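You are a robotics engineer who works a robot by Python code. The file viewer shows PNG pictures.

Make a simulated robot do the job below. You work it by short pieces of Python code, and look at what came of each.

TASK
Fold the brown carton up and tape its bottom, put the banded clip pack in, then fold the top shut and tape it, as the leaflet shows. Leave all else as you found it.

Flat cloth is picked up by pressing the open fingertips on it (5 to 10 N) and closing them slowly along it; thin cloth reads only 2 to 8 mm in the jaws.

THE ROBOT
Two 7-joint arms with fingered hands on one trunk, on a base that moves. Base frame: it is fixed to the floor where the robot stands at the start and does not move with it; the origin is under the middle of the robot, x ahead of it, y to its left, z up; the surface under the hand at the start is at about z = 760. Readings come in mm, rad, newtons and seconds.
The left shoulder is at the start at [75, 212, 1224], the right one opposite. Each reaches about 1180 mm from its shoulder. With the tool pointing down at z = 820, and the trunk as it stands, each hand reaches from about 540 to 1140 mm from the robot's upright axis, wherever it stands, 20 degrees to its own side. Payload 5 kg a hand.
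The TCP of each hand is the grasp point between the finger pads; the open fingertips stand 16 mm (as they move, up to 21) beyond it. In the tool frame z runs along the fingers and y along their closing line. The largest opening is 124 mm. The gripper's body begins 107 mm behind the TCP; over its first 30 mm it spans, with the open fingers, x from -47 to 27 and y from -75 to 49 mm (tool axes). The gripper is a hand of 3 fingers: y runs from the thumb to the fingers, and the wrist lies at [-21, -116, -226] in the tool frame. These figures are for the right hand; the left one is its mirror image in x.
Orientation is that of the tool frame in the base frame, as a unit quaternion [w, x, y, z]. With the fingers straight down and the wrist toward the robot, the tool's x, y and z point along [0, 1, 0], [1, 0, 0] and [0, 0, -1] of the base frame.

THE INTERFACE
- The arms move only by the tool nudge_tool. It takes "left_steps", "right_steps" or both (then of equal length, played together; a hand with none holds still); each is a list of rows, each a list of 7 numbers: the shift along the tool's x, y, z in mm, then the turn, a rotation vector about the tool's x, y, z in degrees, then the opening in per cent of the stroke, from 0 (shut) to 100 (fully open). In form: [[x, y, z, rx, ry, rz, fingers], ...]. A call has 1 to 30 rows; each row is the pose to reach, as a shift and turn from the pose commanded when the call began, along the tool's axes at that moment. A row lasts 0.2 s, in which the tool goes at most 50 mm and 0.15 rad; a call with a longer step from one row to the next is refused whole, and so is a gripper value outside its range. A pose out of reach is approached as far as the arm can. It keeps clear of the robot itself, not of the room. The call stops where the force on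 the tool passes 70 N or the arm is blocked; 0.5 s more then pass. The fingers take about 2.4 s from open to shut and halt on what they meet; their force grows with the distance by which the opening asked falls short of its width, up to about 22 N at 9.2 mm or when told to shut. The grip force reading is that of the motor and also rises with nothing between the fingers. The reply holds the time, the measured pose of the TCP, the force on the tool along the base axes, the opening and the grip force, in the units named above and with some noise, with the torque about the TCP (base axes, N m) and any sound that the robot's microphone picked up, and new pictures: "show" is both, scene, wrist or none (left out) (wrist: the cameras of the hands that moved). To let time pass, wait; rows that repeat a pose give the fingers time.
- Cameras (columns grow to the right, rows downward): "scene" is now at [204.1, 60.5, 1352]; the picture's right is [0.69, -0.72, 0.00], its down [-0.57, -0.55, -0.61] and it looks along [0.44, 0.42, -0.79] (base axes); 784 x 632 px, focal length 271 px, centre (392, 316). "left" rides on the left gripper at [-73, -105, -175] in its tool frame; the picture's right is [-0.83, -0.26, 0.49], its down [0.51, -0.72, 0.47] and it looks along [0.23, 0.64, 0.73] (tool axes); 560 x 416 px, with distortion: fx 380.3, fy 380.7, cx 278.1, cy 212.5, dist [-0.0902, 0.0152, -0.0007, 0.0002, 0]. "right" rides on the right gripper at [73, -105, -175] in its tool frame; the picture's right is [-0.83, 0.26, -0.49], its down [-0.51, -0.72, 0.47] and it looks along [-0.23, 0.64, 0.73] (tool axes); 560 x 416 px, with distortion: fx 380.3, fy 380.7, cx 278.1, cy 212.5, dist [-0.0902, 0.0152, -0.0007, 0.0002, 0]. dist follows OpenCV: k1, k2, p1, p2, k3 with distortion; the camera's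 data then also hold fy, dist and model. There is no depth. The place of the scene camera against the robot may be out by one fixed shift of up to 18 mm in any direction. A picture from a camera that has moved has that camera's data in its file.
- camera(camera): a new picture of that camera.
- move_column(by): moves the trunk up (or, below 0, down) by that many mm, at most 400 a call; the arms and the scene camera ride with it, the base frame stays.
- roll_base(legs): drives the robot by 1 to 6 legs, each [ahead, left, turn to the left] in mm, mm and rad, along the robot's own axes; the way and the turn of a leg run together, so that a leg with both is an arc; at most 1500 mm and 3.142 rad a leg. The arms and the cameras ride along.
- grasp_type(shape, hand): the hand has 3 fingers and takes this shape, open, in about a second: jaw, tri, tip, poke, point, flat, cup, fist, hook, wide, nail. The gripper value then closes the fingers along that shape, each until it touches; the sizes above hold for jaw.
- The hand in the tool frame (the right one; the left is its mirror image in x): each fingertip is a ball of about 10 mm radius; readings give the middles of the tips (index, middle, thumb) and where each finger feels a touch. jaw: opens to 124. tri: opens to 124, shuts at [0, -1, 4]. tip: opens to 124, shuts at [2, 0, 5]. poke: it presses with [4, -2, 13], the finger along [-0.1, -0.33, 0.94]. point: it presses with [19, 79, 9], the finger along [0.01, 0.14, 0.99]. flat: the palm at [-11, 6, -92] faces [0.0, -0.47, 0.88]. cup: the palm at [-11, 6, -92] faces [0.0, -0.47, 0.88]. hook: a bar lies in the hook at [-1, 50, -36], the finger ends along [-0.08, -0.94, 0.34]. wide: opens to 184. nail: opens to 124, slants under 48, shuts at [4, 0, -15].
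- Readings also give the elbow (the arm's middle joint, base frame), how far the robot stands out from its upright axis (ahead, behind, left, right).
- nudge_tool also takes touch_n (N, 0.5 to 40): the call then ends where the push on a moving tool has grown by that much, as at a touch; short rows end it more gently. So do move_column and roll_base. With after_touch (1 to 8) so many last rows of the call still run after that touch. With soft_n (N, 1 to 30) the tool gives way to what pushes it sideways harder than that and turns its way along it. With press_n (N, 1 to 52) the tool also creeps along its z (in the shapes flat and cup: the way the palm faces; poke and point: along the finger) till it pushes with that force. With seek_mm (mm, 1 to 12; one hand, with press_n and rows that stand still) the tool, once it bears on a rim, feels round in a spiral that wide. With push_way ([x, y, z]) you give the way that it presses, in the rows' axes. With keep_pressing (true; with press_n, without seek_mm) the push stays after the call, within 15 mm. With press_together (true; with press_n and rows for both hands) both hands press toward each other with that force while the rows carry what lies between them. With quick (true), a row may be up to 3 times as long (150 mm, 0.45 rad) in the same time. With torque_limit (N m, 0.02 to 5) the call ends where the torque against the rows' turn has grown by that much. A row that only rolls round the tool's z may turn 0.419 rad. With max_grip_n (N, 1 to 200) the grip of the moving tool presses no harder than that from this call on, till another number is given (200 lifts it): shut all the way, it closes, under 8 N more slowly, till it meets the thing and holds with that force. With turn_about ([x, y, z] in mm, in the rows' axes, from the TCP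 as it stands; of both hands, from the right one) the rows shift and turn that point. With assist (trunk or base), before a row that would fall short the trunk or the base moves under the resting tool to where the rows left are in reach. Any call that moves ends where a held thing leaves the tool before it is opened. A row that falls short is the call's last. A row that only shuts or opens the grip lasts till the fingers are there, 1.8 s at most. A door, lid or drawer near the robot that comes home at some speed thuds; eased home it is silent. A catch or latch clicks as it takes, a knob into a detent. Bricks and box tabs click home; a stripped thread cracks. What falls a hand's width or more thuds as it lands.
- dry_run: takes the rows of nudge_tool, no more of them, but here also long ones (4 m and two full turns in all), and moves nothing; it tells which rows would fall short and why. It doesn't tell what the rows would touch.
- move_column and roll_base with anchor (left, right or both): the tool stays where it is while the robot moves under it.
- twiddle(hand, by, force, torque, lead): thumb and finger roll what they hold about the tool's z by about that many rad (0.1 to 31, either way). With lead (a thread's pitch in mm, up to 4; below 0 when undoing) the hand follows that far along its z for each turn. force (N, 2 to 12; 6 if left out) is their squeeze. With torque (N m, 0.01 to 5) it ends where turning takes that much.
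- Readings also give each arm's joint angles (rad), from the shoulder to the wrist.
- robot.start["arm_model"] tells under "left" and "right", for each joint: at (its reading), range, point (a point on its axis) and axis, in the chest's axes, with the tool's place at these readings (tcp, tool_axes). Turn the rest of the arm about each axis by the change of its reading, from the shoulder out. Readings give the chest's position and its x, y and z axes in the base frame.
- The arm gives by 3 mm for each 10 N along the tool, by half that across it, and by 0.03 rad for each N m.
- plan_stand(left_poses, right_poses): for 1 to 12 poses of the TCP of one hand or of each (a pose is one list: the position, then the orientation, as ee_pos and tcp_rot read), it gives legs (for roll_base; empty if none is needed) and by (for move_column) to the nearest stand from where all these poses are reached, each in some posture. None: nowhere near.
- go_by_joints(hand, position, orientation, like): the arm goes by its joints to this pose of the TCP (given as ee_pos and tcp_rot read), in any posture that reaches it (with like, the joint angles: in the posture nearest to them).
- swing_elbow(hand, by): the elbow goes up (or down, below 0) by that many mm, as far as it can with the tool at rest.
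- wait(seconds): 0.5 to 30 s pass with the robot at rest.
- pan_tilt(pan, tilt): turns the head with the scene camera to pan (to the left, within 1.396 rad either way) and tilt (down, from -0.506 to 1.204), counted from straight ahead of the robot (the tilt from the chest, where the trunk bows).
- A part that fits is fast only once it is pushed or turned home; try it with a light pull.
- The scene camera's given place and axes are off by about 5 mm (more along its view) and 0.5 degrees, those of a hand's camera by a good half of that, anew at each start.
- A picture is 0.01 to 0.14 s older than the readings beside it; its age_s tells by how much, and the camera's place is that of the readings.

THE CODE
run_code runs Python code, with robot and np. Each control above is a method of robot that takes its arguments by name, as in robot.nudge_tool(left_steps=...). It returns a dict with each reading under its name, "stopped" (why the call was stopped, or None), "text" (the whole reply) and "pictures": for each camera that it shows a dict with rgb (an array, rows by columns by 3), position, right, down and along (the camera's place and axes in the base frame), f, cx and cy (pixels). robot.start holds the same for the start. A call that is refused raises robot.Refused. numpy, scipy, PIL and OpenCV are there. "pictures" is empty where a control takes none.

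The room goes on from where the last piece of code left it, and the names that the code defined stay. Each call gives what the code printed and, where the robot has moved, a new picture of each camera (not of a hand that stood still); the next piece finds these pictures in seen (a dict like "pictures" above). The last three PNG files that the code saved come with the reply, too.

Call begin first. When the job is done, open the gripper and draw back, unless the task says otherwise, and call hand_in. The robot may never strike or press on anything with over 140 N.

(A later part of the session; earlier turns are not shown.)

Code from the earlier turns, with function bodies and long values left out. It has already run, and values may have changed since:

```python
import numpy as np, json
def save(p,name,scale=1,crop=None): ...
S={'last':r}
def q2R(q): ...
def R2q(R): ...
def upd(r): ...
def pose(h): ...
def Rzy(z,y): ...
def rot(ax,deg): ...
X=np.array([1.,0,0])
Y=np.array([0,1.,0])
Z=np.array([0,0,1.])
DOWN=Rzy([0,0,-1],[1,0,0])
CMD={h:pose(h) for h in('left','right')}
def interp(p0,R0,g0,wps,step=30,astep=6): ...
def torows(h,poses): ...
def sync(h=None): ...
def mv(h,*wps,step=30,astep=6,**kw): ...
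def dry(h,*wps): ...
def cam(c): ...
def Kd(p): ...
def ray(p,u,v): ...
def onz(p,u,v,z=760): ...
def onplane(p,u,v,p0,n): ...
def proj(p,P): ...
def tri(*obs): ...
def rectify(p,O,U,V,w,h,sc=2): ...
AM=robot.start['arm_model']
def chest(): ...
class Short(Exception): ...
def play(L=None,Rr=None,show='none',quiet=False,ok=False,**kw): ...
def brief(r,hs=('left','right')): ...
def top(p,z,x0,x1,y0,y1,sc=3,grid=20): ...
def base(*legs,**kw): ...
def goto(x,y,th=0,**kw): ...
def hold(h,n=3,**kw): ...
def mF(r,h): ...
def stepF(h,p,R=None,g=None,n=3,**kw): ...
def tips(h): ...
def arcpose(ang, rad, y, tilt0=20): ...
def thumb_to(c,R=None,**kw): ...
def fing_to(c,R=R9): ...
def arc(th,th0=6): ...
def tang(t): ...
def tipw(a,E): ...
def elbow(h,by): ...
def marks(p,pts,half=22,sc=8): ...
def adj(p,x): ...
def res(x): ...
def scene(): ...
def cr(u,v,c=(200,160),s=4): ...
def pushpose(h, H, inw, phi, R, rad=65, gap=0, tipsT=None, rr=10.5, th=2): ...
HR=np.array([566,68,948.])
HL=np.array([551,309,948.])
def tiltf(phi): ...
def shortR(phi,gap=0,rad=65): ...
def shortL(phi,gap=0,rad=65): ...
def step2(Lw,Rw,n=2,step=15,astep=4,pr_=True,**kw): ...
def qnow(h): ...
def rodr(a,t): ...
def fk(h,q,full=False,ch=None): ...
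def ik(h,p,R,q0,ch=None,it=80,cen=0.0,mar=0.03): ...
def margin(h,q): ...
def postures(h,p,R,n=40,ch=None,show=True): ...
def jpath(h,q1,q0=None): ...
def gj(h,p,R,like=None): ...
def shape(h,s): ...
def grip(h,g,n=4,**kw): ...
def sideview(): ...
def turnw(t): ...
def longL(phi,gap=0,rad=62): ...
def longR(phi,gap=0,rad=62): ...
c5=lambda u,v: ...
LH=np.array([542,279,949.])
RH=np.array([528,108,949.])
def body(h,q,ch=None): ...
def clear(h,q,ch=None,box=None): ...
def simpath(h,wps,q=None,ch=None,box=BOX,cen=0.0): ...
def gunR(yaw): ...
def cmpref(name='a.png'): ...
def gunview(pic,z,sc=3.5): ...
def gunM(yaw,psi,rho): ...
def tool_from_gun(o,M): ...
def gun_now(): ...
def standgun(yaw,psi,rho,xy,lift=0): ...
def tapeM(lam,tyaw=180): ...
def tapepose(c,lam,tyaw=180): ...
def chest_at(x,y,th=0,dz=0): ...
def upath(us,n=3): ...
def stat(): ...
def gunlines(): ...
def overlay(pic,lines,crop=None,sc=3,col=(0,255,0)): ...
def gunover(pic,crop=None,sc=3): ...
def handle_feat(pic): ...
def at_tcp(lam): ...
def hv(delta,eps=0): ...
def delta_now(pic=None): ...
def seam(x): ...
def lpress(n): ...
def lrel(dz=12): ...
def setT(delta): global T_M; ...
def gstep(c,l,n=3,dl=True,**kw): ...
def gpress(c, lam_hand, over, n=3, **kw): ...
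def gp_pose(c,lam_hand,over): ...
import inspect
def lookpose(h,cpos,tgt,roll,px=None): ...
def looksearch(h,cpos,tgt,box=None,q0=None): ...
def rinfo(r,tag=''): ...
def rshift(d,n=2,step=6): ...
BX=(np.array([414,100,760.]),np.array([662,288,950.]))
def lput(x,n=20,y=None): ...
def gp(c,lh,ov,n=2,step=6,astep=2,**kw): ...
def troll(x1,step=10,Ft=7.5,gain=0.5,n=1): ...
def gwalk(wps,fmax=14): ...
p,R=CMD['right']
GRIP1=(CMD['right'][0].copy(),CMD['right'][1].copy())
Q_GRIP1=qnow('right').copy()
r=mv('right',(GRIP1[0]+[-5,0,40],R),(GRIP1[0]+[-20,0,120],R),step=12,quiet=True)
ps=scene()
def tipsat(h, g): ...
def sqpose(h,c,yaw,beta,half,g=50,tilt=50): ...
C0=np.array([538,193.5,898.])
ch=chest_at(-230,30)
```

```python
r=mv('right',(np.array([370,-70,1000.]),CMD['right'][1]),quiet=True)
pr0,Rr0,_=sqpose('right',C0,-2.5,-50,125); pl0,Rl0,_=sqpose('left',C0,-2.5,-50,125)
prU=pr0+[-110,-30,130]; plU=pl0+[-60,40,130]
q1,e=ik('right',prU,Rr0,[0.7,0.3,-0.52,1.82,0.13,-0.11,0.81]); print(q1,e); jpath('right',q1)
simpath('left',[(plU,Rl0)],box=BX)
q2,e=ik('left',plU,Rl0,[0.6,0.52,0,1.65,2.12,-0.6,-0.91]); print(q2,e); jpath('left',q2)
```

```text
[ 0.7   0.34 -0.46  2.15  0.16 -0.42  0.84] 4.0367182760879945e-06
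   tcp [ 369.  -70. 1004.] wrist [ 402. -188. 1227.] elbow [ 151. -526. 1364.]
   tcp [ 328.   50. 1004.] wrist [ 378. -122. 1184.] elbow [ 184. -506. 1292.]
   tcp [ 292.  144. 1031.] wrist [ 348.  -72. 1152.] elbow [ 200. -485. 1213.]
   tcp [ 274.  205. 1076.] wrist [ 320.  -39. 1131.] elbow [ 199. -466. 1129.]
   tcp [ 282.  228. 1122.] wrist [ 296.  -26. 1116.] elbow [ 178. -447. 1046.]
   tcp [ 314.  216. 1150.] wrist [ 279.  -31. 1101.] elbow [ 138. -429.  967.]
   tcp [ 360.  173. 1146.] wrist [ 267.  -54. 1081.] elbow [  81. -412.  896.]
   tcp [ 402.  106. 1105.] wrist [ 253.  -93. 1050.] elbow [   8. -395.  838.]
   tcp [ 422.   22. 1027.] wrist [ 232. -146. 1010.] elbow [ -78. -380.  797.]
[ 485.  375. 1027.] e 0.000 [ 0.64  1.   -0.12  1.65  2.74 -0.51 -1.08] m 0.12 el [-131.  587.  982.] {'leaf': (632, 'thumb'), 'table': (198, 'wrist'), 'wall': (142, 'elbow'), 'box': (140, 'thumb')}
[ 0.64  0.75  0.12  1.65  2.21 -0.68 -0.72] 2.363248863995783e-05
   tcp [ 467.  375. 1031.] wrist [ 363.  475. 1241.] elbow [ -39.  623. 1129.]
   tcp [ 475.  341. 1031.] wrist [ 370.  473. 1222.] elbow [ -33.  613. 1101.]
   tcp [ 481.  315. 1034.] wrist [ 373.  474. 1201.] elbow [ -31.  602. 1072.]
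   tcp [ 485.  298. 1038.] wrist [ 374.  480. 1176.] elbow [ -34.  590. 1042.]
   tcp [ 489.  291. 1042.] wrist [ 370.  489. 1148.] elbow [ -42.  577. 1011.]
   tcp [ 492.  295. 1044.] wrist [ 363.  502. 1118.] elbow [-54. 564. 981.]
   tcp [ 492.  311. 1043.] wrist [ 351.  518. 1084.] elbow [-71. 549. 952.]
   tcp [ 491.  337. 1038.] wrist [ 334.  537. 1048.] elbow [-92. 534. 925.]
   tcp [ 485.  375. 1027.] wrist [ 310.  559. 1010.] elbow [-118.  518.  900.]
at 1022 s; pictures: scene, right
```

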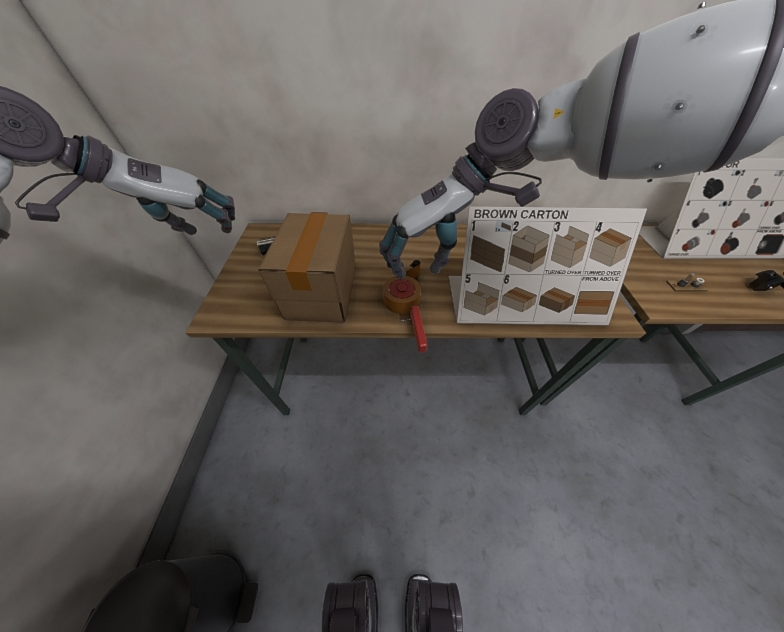

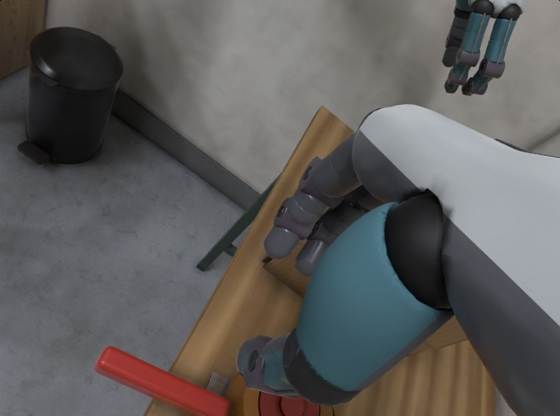

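```python
gj('left',plU,Rl0,q2)
r=mv('right',(prU,Rr0,50),quiet=True,ok=True); print(pose('right')[0],qnow('right'),clear('right',qnow('right'),box=BX))
q1,e=ik('right',prU,Rr0,[0.7,0.3,-0.52,1.82,0.13,-0.11,0.81]); jpath('right',q1)
```

```text
t 1025.4 stopped: None
  left p [484.5, 372.9, 1028.2] z [ 0.5  -0.79 -0.36] y [0.65 0.06 0.76] F [-0.3, 0.1, -0.8] T [-0.01, -0.02, 0.01] w 49.8 g 0.1 el [-94.2, 649.0, 1164.6]
   q [ 1.42  1.36 -1.31  1.66  0.8   0.61  1.15] [822.0, 260.0, 754.0, 595.0]
[ 422.9   23.3 1029.5] [ 1.45  0.82 -1.41  2.15 -0.76 -0.76  2.35] {'leaf': (209, 'palm'), 'table': (230, 'wrist'), 'wall': (530, 'thumb'), 'box': (142, 'thumb')}
   tcp [ 423.   25. 1028.] wrist [ 232. -143. 1011.] elbow [  85. -560. 1038.]
   tcp [ 419.   49. 1025.] wrist [ 231. -122. 1018.] elbow [  82. -539. 1003.]
   tcp [ 415.   68. 1025.] wrist [ 230. -107. 1025.] elbow [  74. -518.  968.]
   tcp [ 411.   80. 1027.] wrist [ 230.  -98. 1030.] elbow [  61. -496.  934.]
   tcp [ 410.   86. 1030.] wrist [ 231.  -95. 1034.] elbow [  42. -473.  901.]
   tcp [ 410.   83. 1033.] wrist [ 232.  -98. 1034.] elbow [  19. -450.  870.]
   tcp [ 413.   72. 1035.] wrist [ 233. -108. 1031.] elbow [  -9. -427.  842.]
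   tcp [ 417.   52. 1034.] wrist [ 234. -124. 1023.] elbow [ -41. -404.  817.]
   tcp [ 422.   22. 1027.] wrist [ 232. -146. 1010.] elbow [ -77. -380.  796.]
at 1030 s; pictures: scene, right, left
```

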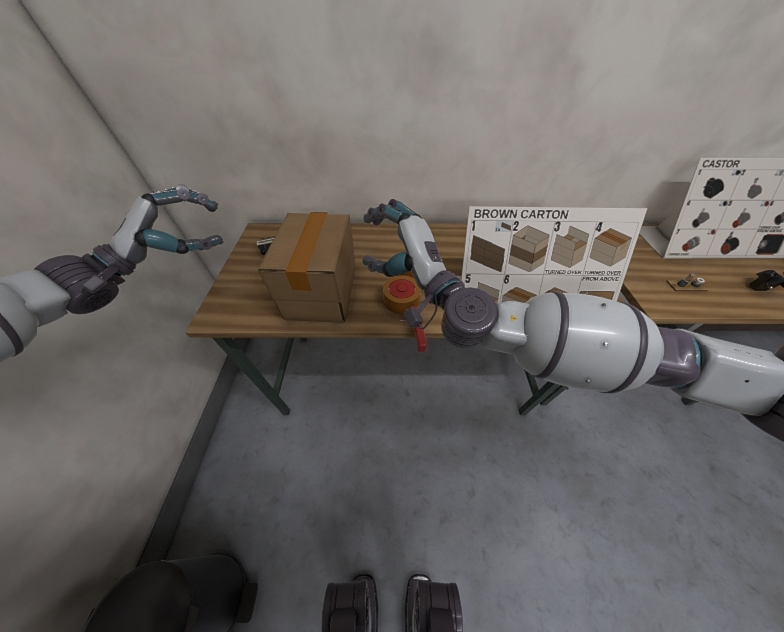

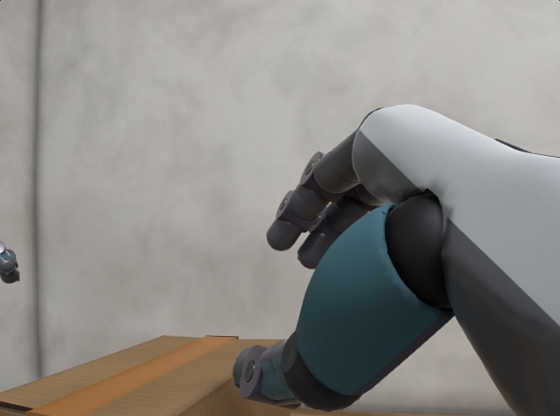

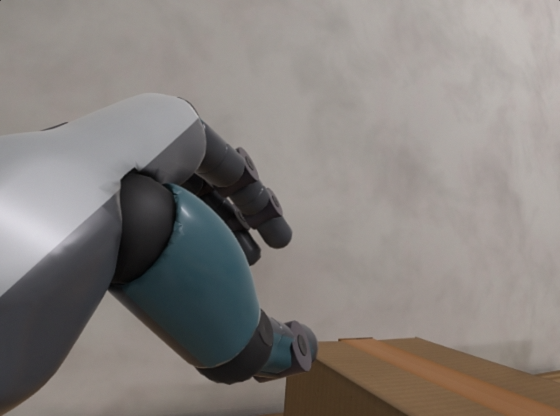

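```python
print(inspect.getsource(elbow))
elbow('right',-220); print(qnow('right'),pose('right')[0])
elbow('left',-280); print(qnow('left'),pose('left')[0],S['last']['stands out'])
```

```text
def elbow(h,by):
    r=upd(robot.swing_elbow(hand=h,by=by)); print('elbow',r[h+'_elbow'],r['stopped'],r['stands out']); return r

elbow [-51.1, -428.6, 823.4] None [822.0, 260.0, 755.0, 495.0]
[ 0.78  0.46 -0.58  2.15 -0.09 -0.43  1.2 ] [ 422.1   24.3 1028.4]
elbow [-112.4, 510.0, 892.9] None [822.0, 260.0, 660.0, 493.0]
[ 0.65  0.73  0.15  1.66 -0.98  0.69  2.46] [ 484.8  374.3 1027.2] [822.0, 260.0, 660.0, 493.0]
at 1036 s; pictures: scene
```

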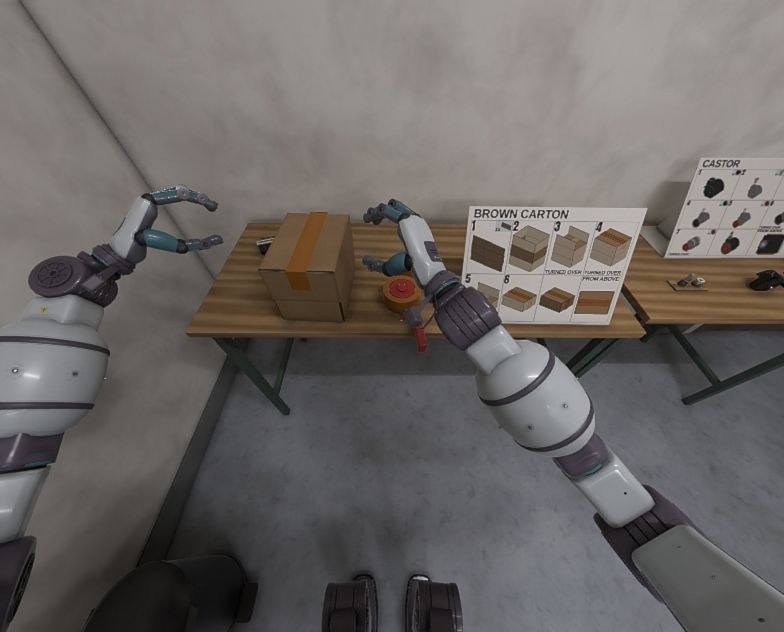

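```python
q0=qnow('left'); qt=np.array([0.64,0.75,0.12,1.65,2.21,-0.68,-0.72])
jpath('left',qt)
for qq in ([0.65,0.73,0.15,1.66,-0.98,-0.5,2.46],[0.65,0.73,0.15,1.66,0.6,-0.5,0.9],[0.65,0.73,0.15,1.66,0.6,0.5,0.9]):
    P,R=fk('left',np.array(qq)); print(qq,P.round(),clear('left',np.array(qq),box=BX))
print(AM['left']['range'])
```

```text
tcp [ 485.  375. 1028.] wrist [ 310.  559. 1010.] elbow [-114.  513.  892.]
   tcp [ 500.  408. 1085.] wrist [ 310.  559. 1009.] elbow [-115.  513.  892.]
   tcp [ 519.  457. 1112.] wrist [ 310.  559. 1007.] elbow [-115.  514.  893.]
   tcp [ 539.  502. 1103.] wrist [ 310.  559. 1006.] elbow [-116.  515.  893.]
   tcp [ 555.  524. 1068.] wrist [ 310.  559. 1005.] elbow [-116.  516.  894.]
   tcp [ 560.  513. 1025.] wrist [ 311.  558. 1004.] elbow [-117.  516.  895.]
   tcp [550. 473. 994.] wrist [ 311.  558. 1003.] elbow [-117.  517.  895.]
   tcp [524. 420. 990.] wrist [ 311.  558. 1002.] elbow [-118.  518.  896.]
   tcp [ 485.  374. 1018.] wrist [ 311.  558. 1001.] elbow [-118.  519.  896.]
[0.65, 0.73, 0.15, 1.66, -0.98, -0.5, 2.46] [ 534.  652. 1090.] {'leaf': (718, 'cam'), 'table': (199, 'wrist'), 'wall': (171, 'palm'), 'box': (235, 'wrist')}
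[0.65, 0.73, 0.15, 1.66, 0.6, -0.5, 0.9] [558. 542. 956.] {'leaf': (687, 'cam'), 'table': (191, 'thumb'), 'wall': (201, 'fore'), 'box': (200, 'cam')}
[0.65, 0.73, 0.15, 1.66, 0.6, 0.5, 0.9] [ 491.  509. 1183.] {'leaf': (700, 'cam'), 'table': (199, 'wrist'), 'wall': (201, 'fore'), 'box': (225, 'cam')}
[[-1.15192, 2.96706], [-0.40143, 2.56563], [-2.56563, 2.56563], [0.03491, 2.51327], [-2.86234, 2.86234], [-2.00713, 2.00713], [-3.00197, 3.00197]]
at 1036 s; pictures: none, as the robot has not moved
```

```python
try:
    gj('left',plU,Rl0,qt)
except Exception as e: print(e)
```

```text
t 1041.7 stopped: None
  left p [485.2, 374.4, 1027.0] z [ 0.5  -0.79 -0.36] y [0.64 0.06 0.76] F [0.4, 0.0, 0.3] T [0.0, 0.02, -0.01] w 49.8 g 0.1 el [-123.7, 543.9, 921.2]
   q [ 0.63  0.83  0.05  1.66  2.35 -0.61 -0.81] [822.0, 260.0, 664.0, 493.0]
at 1042 s; pictures: scene
```

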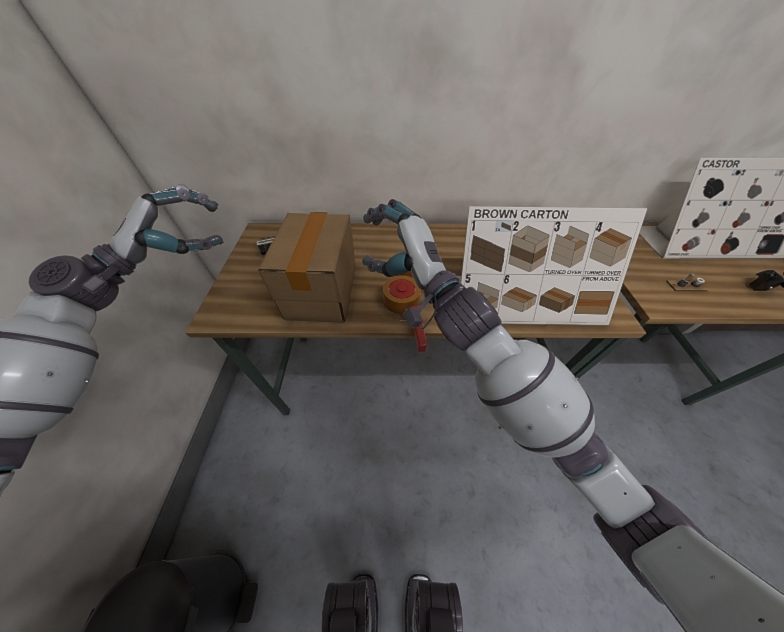

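```python
goto(-235,10,0); sync('left'); sync('right'); print(S['last']['robot x, y, heading'])
def sq2(c,yaw,beta,half,n=2,hl=None,g=50,step=15,astep=4,**kw):
    r=step2([sqpose('left',c,yaw,beta,half if hl is None else hl,g)],[sqpose('right',c,yaw,beta,half,g)],n=n,step=step,astep=astep,**kw); return r
sq2(C0+[0,0,90],-2.5,-50,125,n=0,step=25)
sq2(C0,-2.5,-50,110,n=2)
for h in('left','right'): print(qnow(h),clear(h,qnow(h)),tips(h))
save(scene(),'s.png',4,(200,190,440,370))
```

```text
base [-230.6, 11.0, 0.002] None
[-230.6, 11.0, 0.002]
L [545.4 335.3 986.5] [-0.4  0.1 -0.4] R [531.7  53.  985.7] [ 1.   0.  -0.6]
L [544.4 319.8 897.5] [ 0.68  0.11 -0.27] R [531.1  68.2 895.7] [-0.13  0.08 -0.07]
[ 0.61  0.6  -0.02  1.59  2.28 -0.62 -1.  ] {'leaf': (562, 'thumb'), 'table': (57, 'wrist'), 'wall': (237, 'elbow')} [[567.97 312.41 931.87]
 [581.89 328.93 917.52]
 [520.23 315.21 863.46]]
[ 0.72  0.33 -0.55  1.82 -0.13 -0.11  1.12] {'leaf': (96, 'wrist'), 'table': (62, 'wrist'), 'wall': (420, 'thumb')} [[554.76  73.5  929.18]
 [569.09  56.37 916.2 ]
 [507.02  75.64 861.96]]
at 1047 s; pictures: scene, right, left, s.png
```

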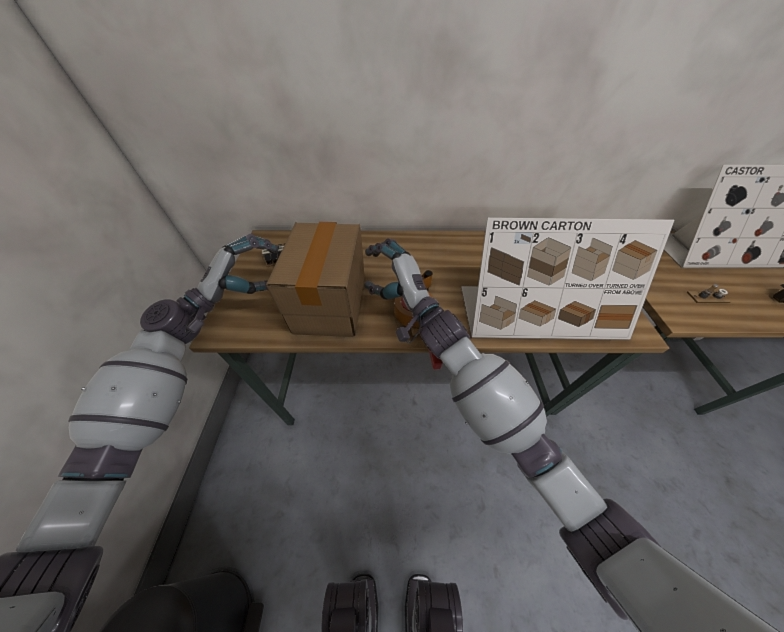

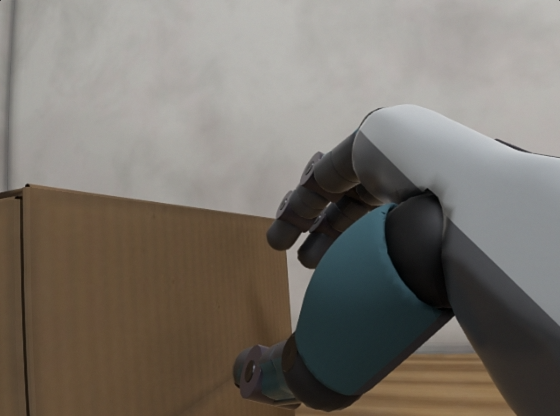

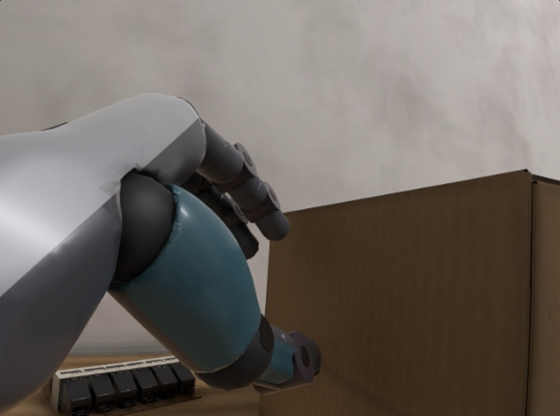

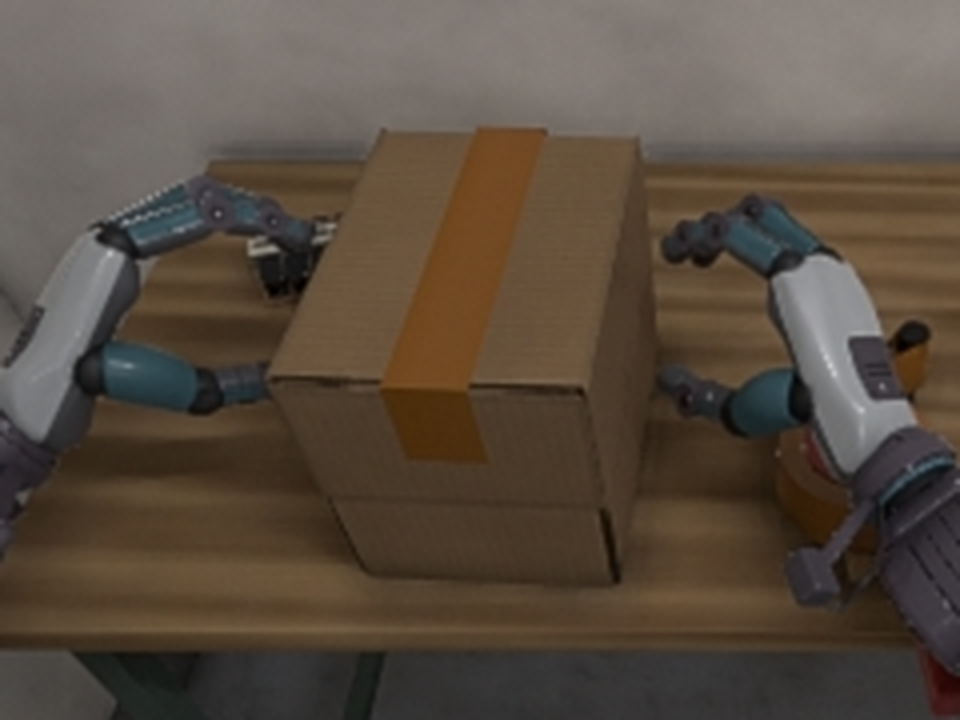

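```python
def touchs(r): return [l for l in r['text'].split('\n') if '_touch' in l]
for half in (94,89,87,85.5,84,82.5,81):
    r=sq2(C0,-2.5,-50,half,n=2,step=6); print('   ',half,touchs(r))
    if min(abs(mF(r,'left')[1]),abs(mF(r,'right')[1]))>8: break
HALF=half
```

```text
L [545.  303.8 895.5] [ 0.4  -0.15 -0.18] R [536.2  81.3 898.3] [0.46 0.41 0.04]
    94 []
L [543.3 300.2 897. ] [-0.49  3.94  0.12] R [533.   88.5 898.5] [-0.08 -3.79  1.33]
    89 ['left_touch: [-, -, [-2.8, -47.1, 15.9]]', 'right_touch: [-, -, [4.0, -45.7, 15.1]]']
L [544.  299.1 897.1] [ 0.34  8.84 -0.48] R [533.4  86.8 899.3] [-0.08 -8.86  2.64]
    87 ['left_touch: [[-13.3, 42.8, 15.9], -, [-3.1, -46.9, 15.4]]', 'right_touch: [[12.5, 43.6, 16.5], -, [4.0, -46.2, 16.3]]']
at 1051 s; pictures: scene, right, left
```

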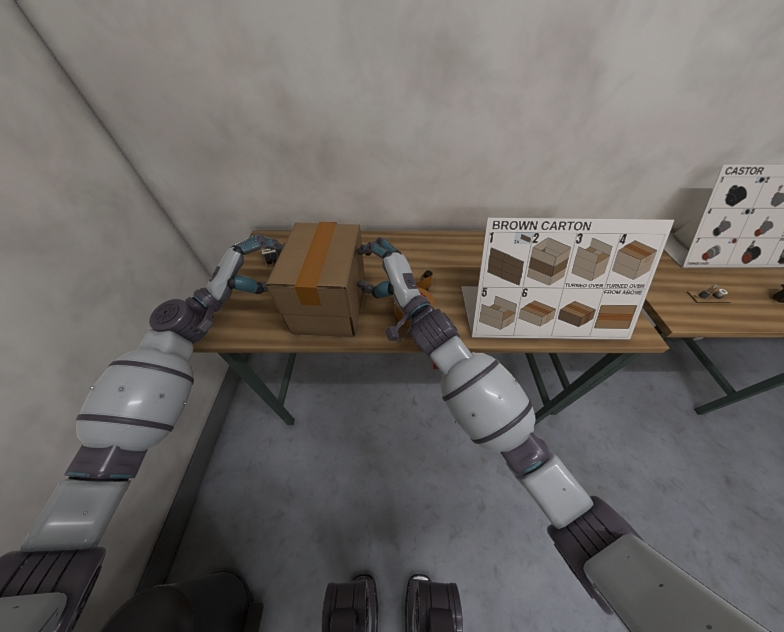

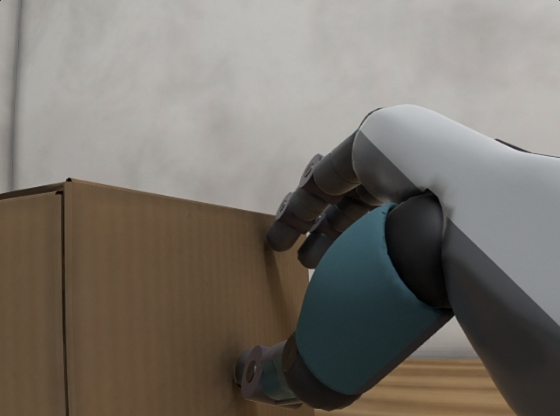

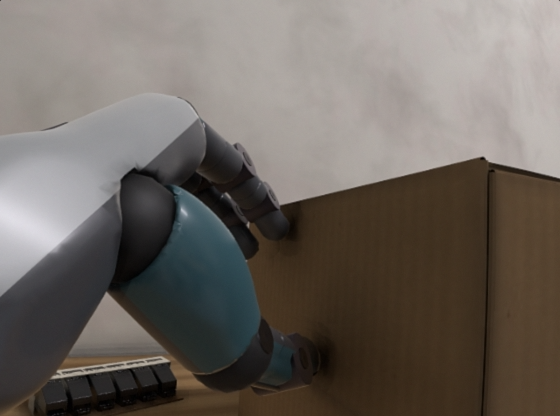

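```python
SQ=dict(half=85.8)
def carry(c,yaw,beta,Ft=12,n=1,step=12,astep=3):
    r=sq2(np.array(c,float),yaw,beta,SQ['half'],n=n,step=step,astep=astep)
    e=rot(Z,yaw)@Y; f=(mF(r,'left')@e-mF(r,'right')@e)/2
    nt=[sum(1 for t in l.split('], ') if '[' in t) for l in touchs(r)]
    print('    beta',beta,'squeeze %.1f half %.1f'%(f,SQ['half']),'wt %.1f'%(mF(r,'left')[2]+mF(r,'right')[2]),[l.count('-,')+l.count('-]') for l in touchs(r)])
    SQ['half']+=float(np.clip(0.25*(f-Ft),-1,1)); SQ['f']=f
    return f
carry(C0,-2.5,-50)
for dz in (6,20,45,70): carry(C0+[0,0,dz],-2.5,-50)
save(scene(),'s.png',4,(200,170,440,370))
```

```text
L [543.2 299.1 896.4] [ 1.  11.8  0.4] R [533.6  86.8 898.8] [  0.8 -10.9   3.1]
    beta -50 squeeze 11.3 half 85.8 wt 3.5 [1, 1]
L [543.6 299.5 902.5] [-0.3 14.  -0.8] R [534.   87.2 902.1] [  0.3 -14.2   0.5]
    beta -50 squeeze 14.1 half 85.6 wt -0.3 [2, 1]
L [543.6 298.7 916.7] [-1.2 11.  -1.6] R [533.8  87.5 917. ] [  1.9 -11.    1.6]
    beta -50 squeeze 10.9 half 86.2 wt 0.0 [2, 1]
L [544.  298.9 942.9] [-0.8 12.  -2.6] R [534.3  86.2 942.2] [  0.1 -10.5   1.2]
    beta -50 squeeze 11.2 half 85.9 wt -1.4 [1, 1]
L [543.6 298.5 967. ] [-0.8  9.5 -2.5] R [533.9  88.2 967.3] [ 0.4 -9.9  1.6]
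    beta -50 squeeze 9.7 half 85.7 wt -0.9 [1, 1]
at 1056 s; pictures: scene, right, left, s.png
```

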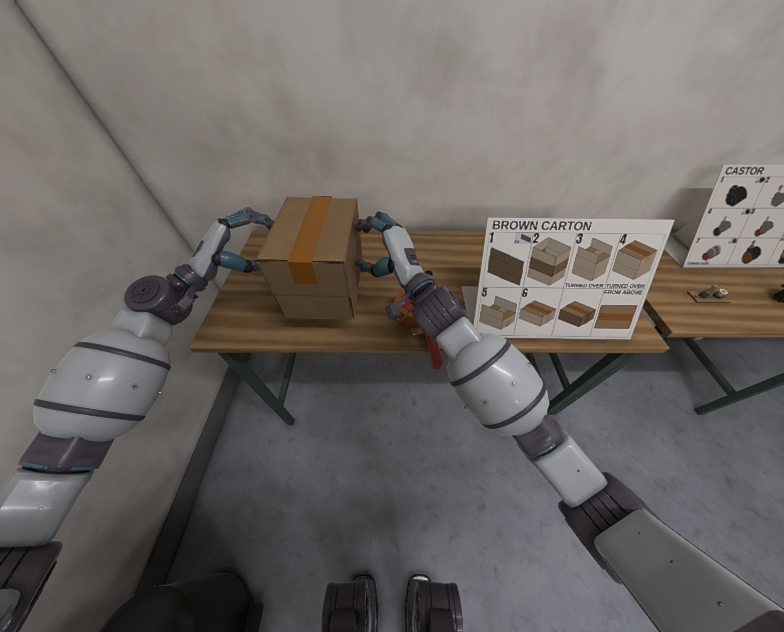

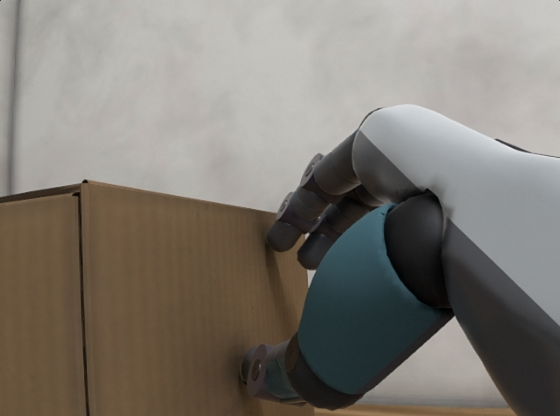

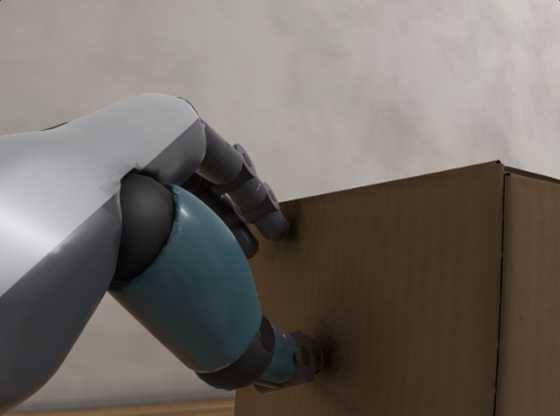

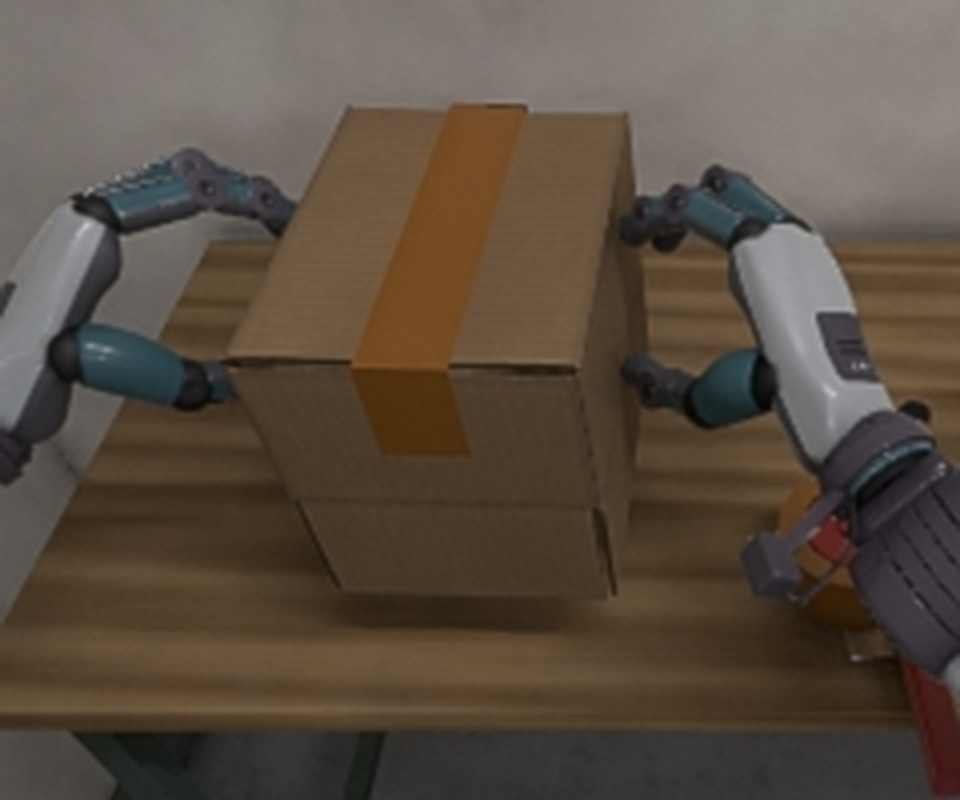

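```python
for i,b in enumerate(range(-40,41,10)):
    f=carry(C0+[22*(i+1)/9,0,70],-2.5,b,astep=2.5)
    if f<5 or f>22: break
print(qnow('left'),qnow('right'),S['last']['stands out'],clear('right',qnow('right')))
save(scene(),'s.png',4,(200,130,440,370))
```

```text
L [547.5 299.  967.4] [-1.  12.6 -1.6] R [535.1  89.1 966.6] [  0.7 -12.1   0.8]
    beta -40 squeeze 12.3 half 85.1 wt -0.8 [1, 1]
L [547.8 299.2 967.9] [-1.3 12.  -1.5] R [538.3  87.5 966.1] [  0.6 -13.4   0.3]
    beta -30 squeeze 12.6 half 85.2 wt -1.2 [1, 1]
L [551.5 298.3 968.8] [-0.1 11.8 -1.3] R [541.8  86.2 967.6] [  0.3 -13.   -0.1]
    beta -20 squeeze 12.4 half 85.3 wt -1.4 [1, 1]
L [553.3 299.2 966.8] [-1.7 11.3 -1.1] R [543.9  87.1 967.2] [  1.5 -11.3  -0.8]
    beta -10 squeeze 11.2 half 85.4 wt -1.9 [1, 1]
L [555.4 298.2 967.5] [-0.4 10.9 -0.3] R [547.3  87.  966.6] [  0.9 -11.2  -0.2]
    beta 0 squeeze 11.0 half 85.2 wt -0.5 [1, 1]
L [559.1 299.4 968. ] [-0.7 10.8 -0.5] R [548.6  87.5 965.2] [  1.  -10.6  -1.3]
    beta 10 squeeze 10.7 half 85.0 wt -1.8 [1, 1]
L [561.5 298.6 967.9] [-0.9 11.  -0.4] R [549.8  86.6 967.5] [  1.  -11.2  -1.7]
    beta 20 squeeze 11.0 half 84.7 wt -2.1 [1, 1]
L [563.2 300.2 967.8] [ 0.  12.2 -0.4] R [552.4  88.  966.9] [  0.2 -12.   -1.5]
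    beta 30 squeeze 12.1 half 84.4 wt -1.9 [1, 1]
L [566.2 299.3 966.8] [-1.8 12.5  1.3] R [554.5  88.1 967.4] [  0.1 -11.5  -1.8]
    beta 40 squeeze 11.9 half 84.4 wt -0.5 [1, 1]
[ 1.72  0.96 -1.24  1.34  1.91 -1.25  0.84] [ 1.34  0.3  -0.63  1.56  1.07 -1.54  1.44] [890.0, 260.0, 668.0, 423.0] {'leaf': (81, 'fore'), 'table': (158, 'elbow'), 'wall': (283, 'palm')}
at 1069 s; pictures: scene, right, left, s.png
```

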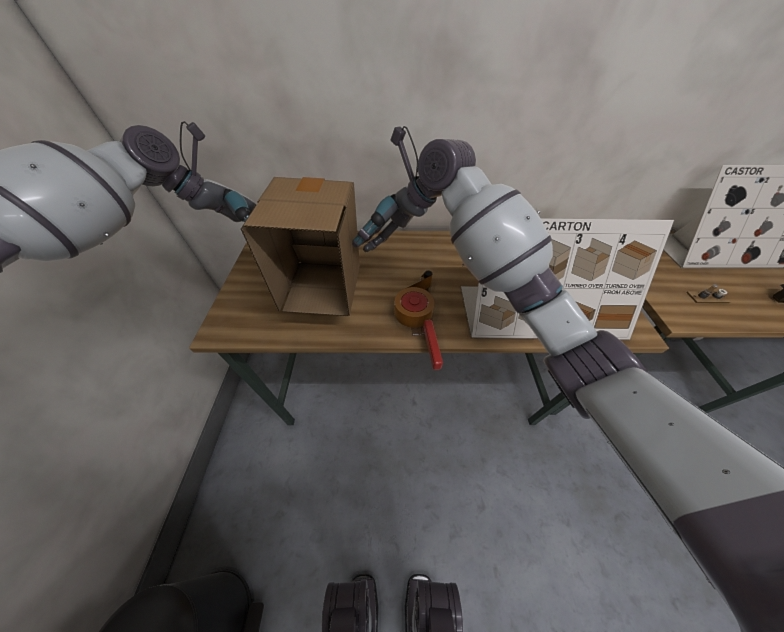

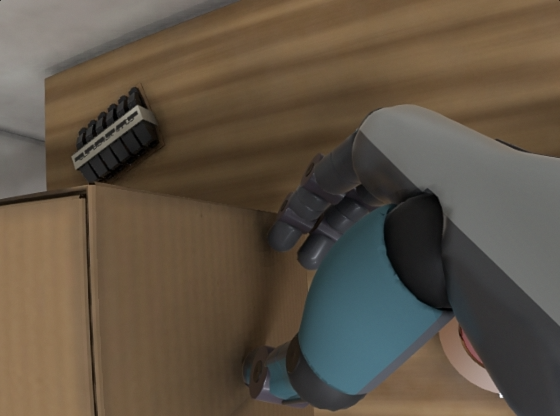

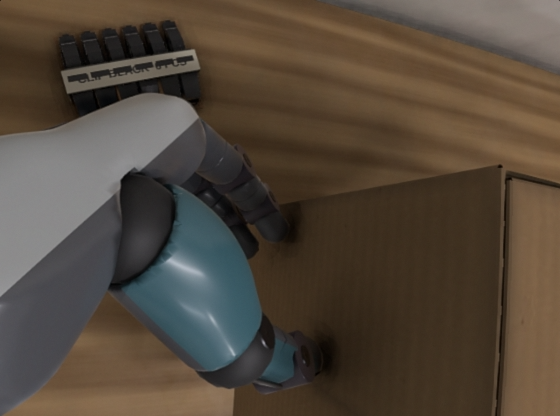

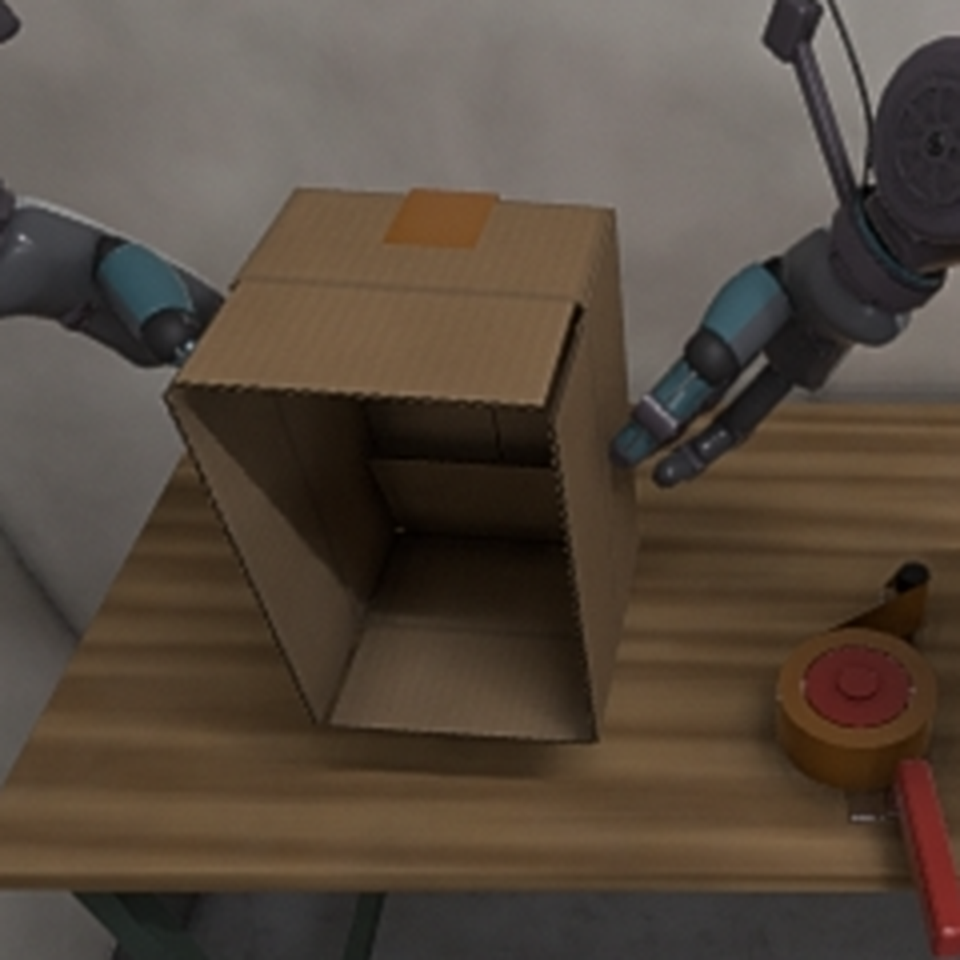

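```python
for z in (935,905,892,887,884,882,880,878):
    carry((560,193.5,z),-2.5,40,n=2)
    r=S['last']; wt=mF(r,'left')[2]+mF(r,'right')[2]
    print(clear('right',qnow('right'))['leaf'])
    if wt>0.8 and z<893: break
ZL=z
```

```text
L [565.6 298.7 933.6] [ 0.07 12.25  0.41] R [553.7  87.6 931.3] [  0.32 -12.05  -1.28]
    beta 40 squeeze 12.1 half 84.4 wt -0.9 [1, 1]
(71, 'fore')
L [566.  299.3 905.4] [ 0.11 11.81 -0.02] R [555.3  87.4 903.5] [ -0.18 -11.6   -1.77]
    beta 40 squeeze 11.7 half 84.5 wt -1.8 [1, 1]
(62, 'fore')
L [565.4 299.2 891.2] [-0.06 12.    0.01] R [554.4  88.6 889.8] [ -0.07 -11.98  -1.46]
    beta 40 squeeze 12.0 half 84.4 wt -1.4 [1, 1]
(57, 'fore')
L [566.  300.5 885.6] [ 0.47 13.99  0.68] R [555.2  89.3 886.6] [  0.56 -12.67   1.28]
    beta 40 squeeze 13.3 half 84.4 wt 2.0 [1, 1]
(56, 'fore')
at 1074 s; pictures: scene, right, left
```

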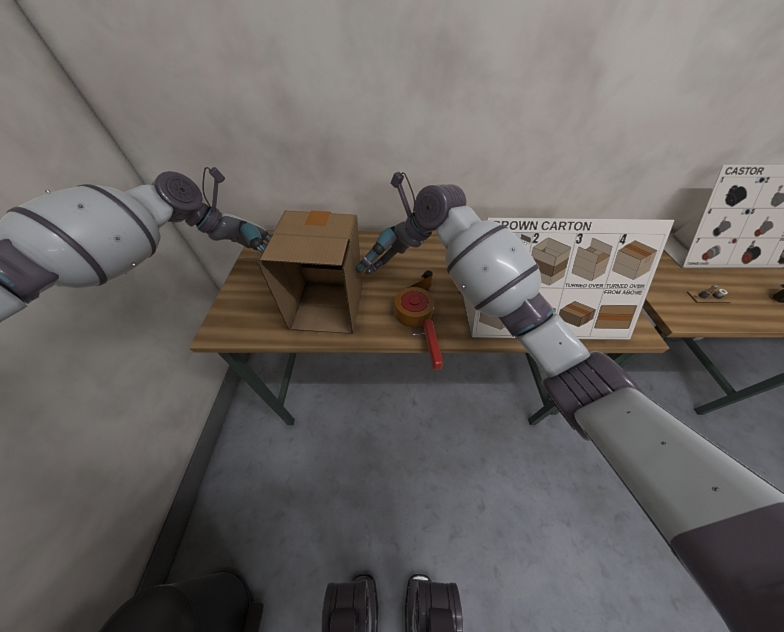

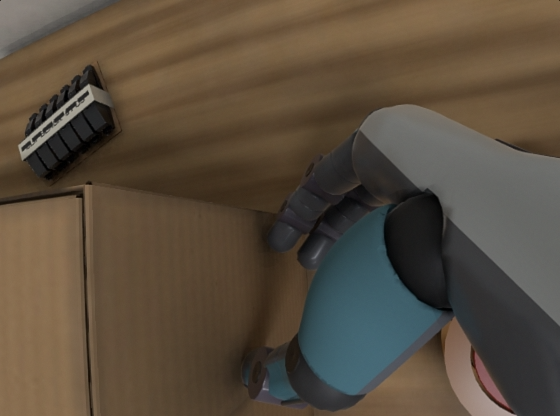

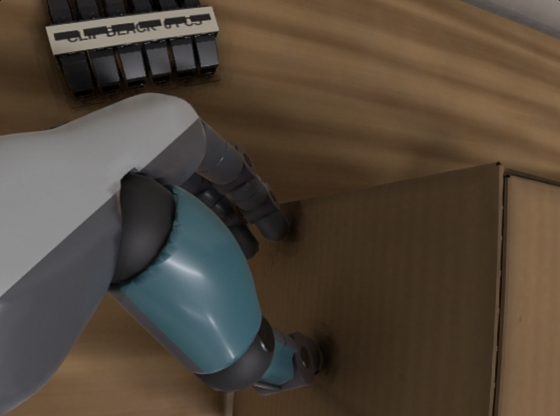

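```python
carry((560,193.5,886),-2.5,40,n=1)
sq2(np.array([560,193.5,886.]),-2.5,40,91,n=1,step=3)
sq2(np.array([560,193.5,890.]),-2.5,40,100,n=1,step=6)
C1=np.array([560,193.5,912.])
for b in (20,0,-25,-50):
    sq2(C1,-2.5,b,103,n=0,astep=5); print(clear('right',qnow('right')),S['last']['stands out'])
save(scene(),'s.png',4,(200,170,440,370))
print(qnow('left'),qnow('right'),tips('left'),tips('right'))
```

```text
L [566.5 299.9 886.2] [ 0.3 12.9  2.2] R [555.5  88.7 887.7] [  0.  -11.2   3. ]
    beta 40 squeeze 12.0 half 84.7 wt 5.2 [1, 1]
L [564.5 301.3 885. ] [-0.9  2.9  0.3] R [554.3  85.9 885.6] [-0.2 -2.7  0.6]
L [565.9 309.6 889.8] [-0.1 -0.4  0.4] R [551.9  77.3 889.1] [0.5 0.2 0. ]
L [565.1 314.7 912. ] [-0.4  0.   0.5] R [553.5  75.6 911. ] [0.2 0.2 0. ]
{'leaf': (97, 'wrist'), 'table': (162, 'fore'), 'wall': (322, 'palm')} [883.0, 260.0, 698.0, 461.0]
L [565.  313.8 911.3] [ 0.6 -0.6 -0.5] R [553.8  75.3 910.5] [-0.1 -0.4  0. ]
{'leaf': (117, 'wrist'), 'table': (150, 'fore'), 'wall': (355, 'palm')} [882.0, 260.0, 717.0, 477.0]
L [567.  313.1 908.9] [-0.7 -0.8  0.7] R [553.5  76.  910.8] [ 0.   0.5 -0.2]
{'leaf': (118, 'wrist'), 'table': (120, 'fore'), 'wall': (387, 'palm')} [873.0, 260.0, 707.0, 474.0]
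L [566.3 311.8 913.4] [-0.8  0.8  0.1] R [555.7  76.  910.2] [ 0.2  0.3 -0.4]
{'leaf': (94, 'wrist'), 'table': (72, 'wrist'), 'wall': (398, 'thumb')} [858.0, 260.0, 587.0, 428.0]
[ 0.68  0.65 -0.1   1.57  2.35 -0.56 -1.02] [ 0.77  0.31 -0.56  1.78 -0.03 -0.12  1.02] [[590.18 304.5  947.25]
 [603.84 320.86 933.36]
 [541.02 305.78 879.61]] [[579.52  79.99 943.04]
 [592.02  64.61 930.98]
 [531.75  83.73 877.06]]
at 1083 s; pictures: scene, right, left, s.png
```

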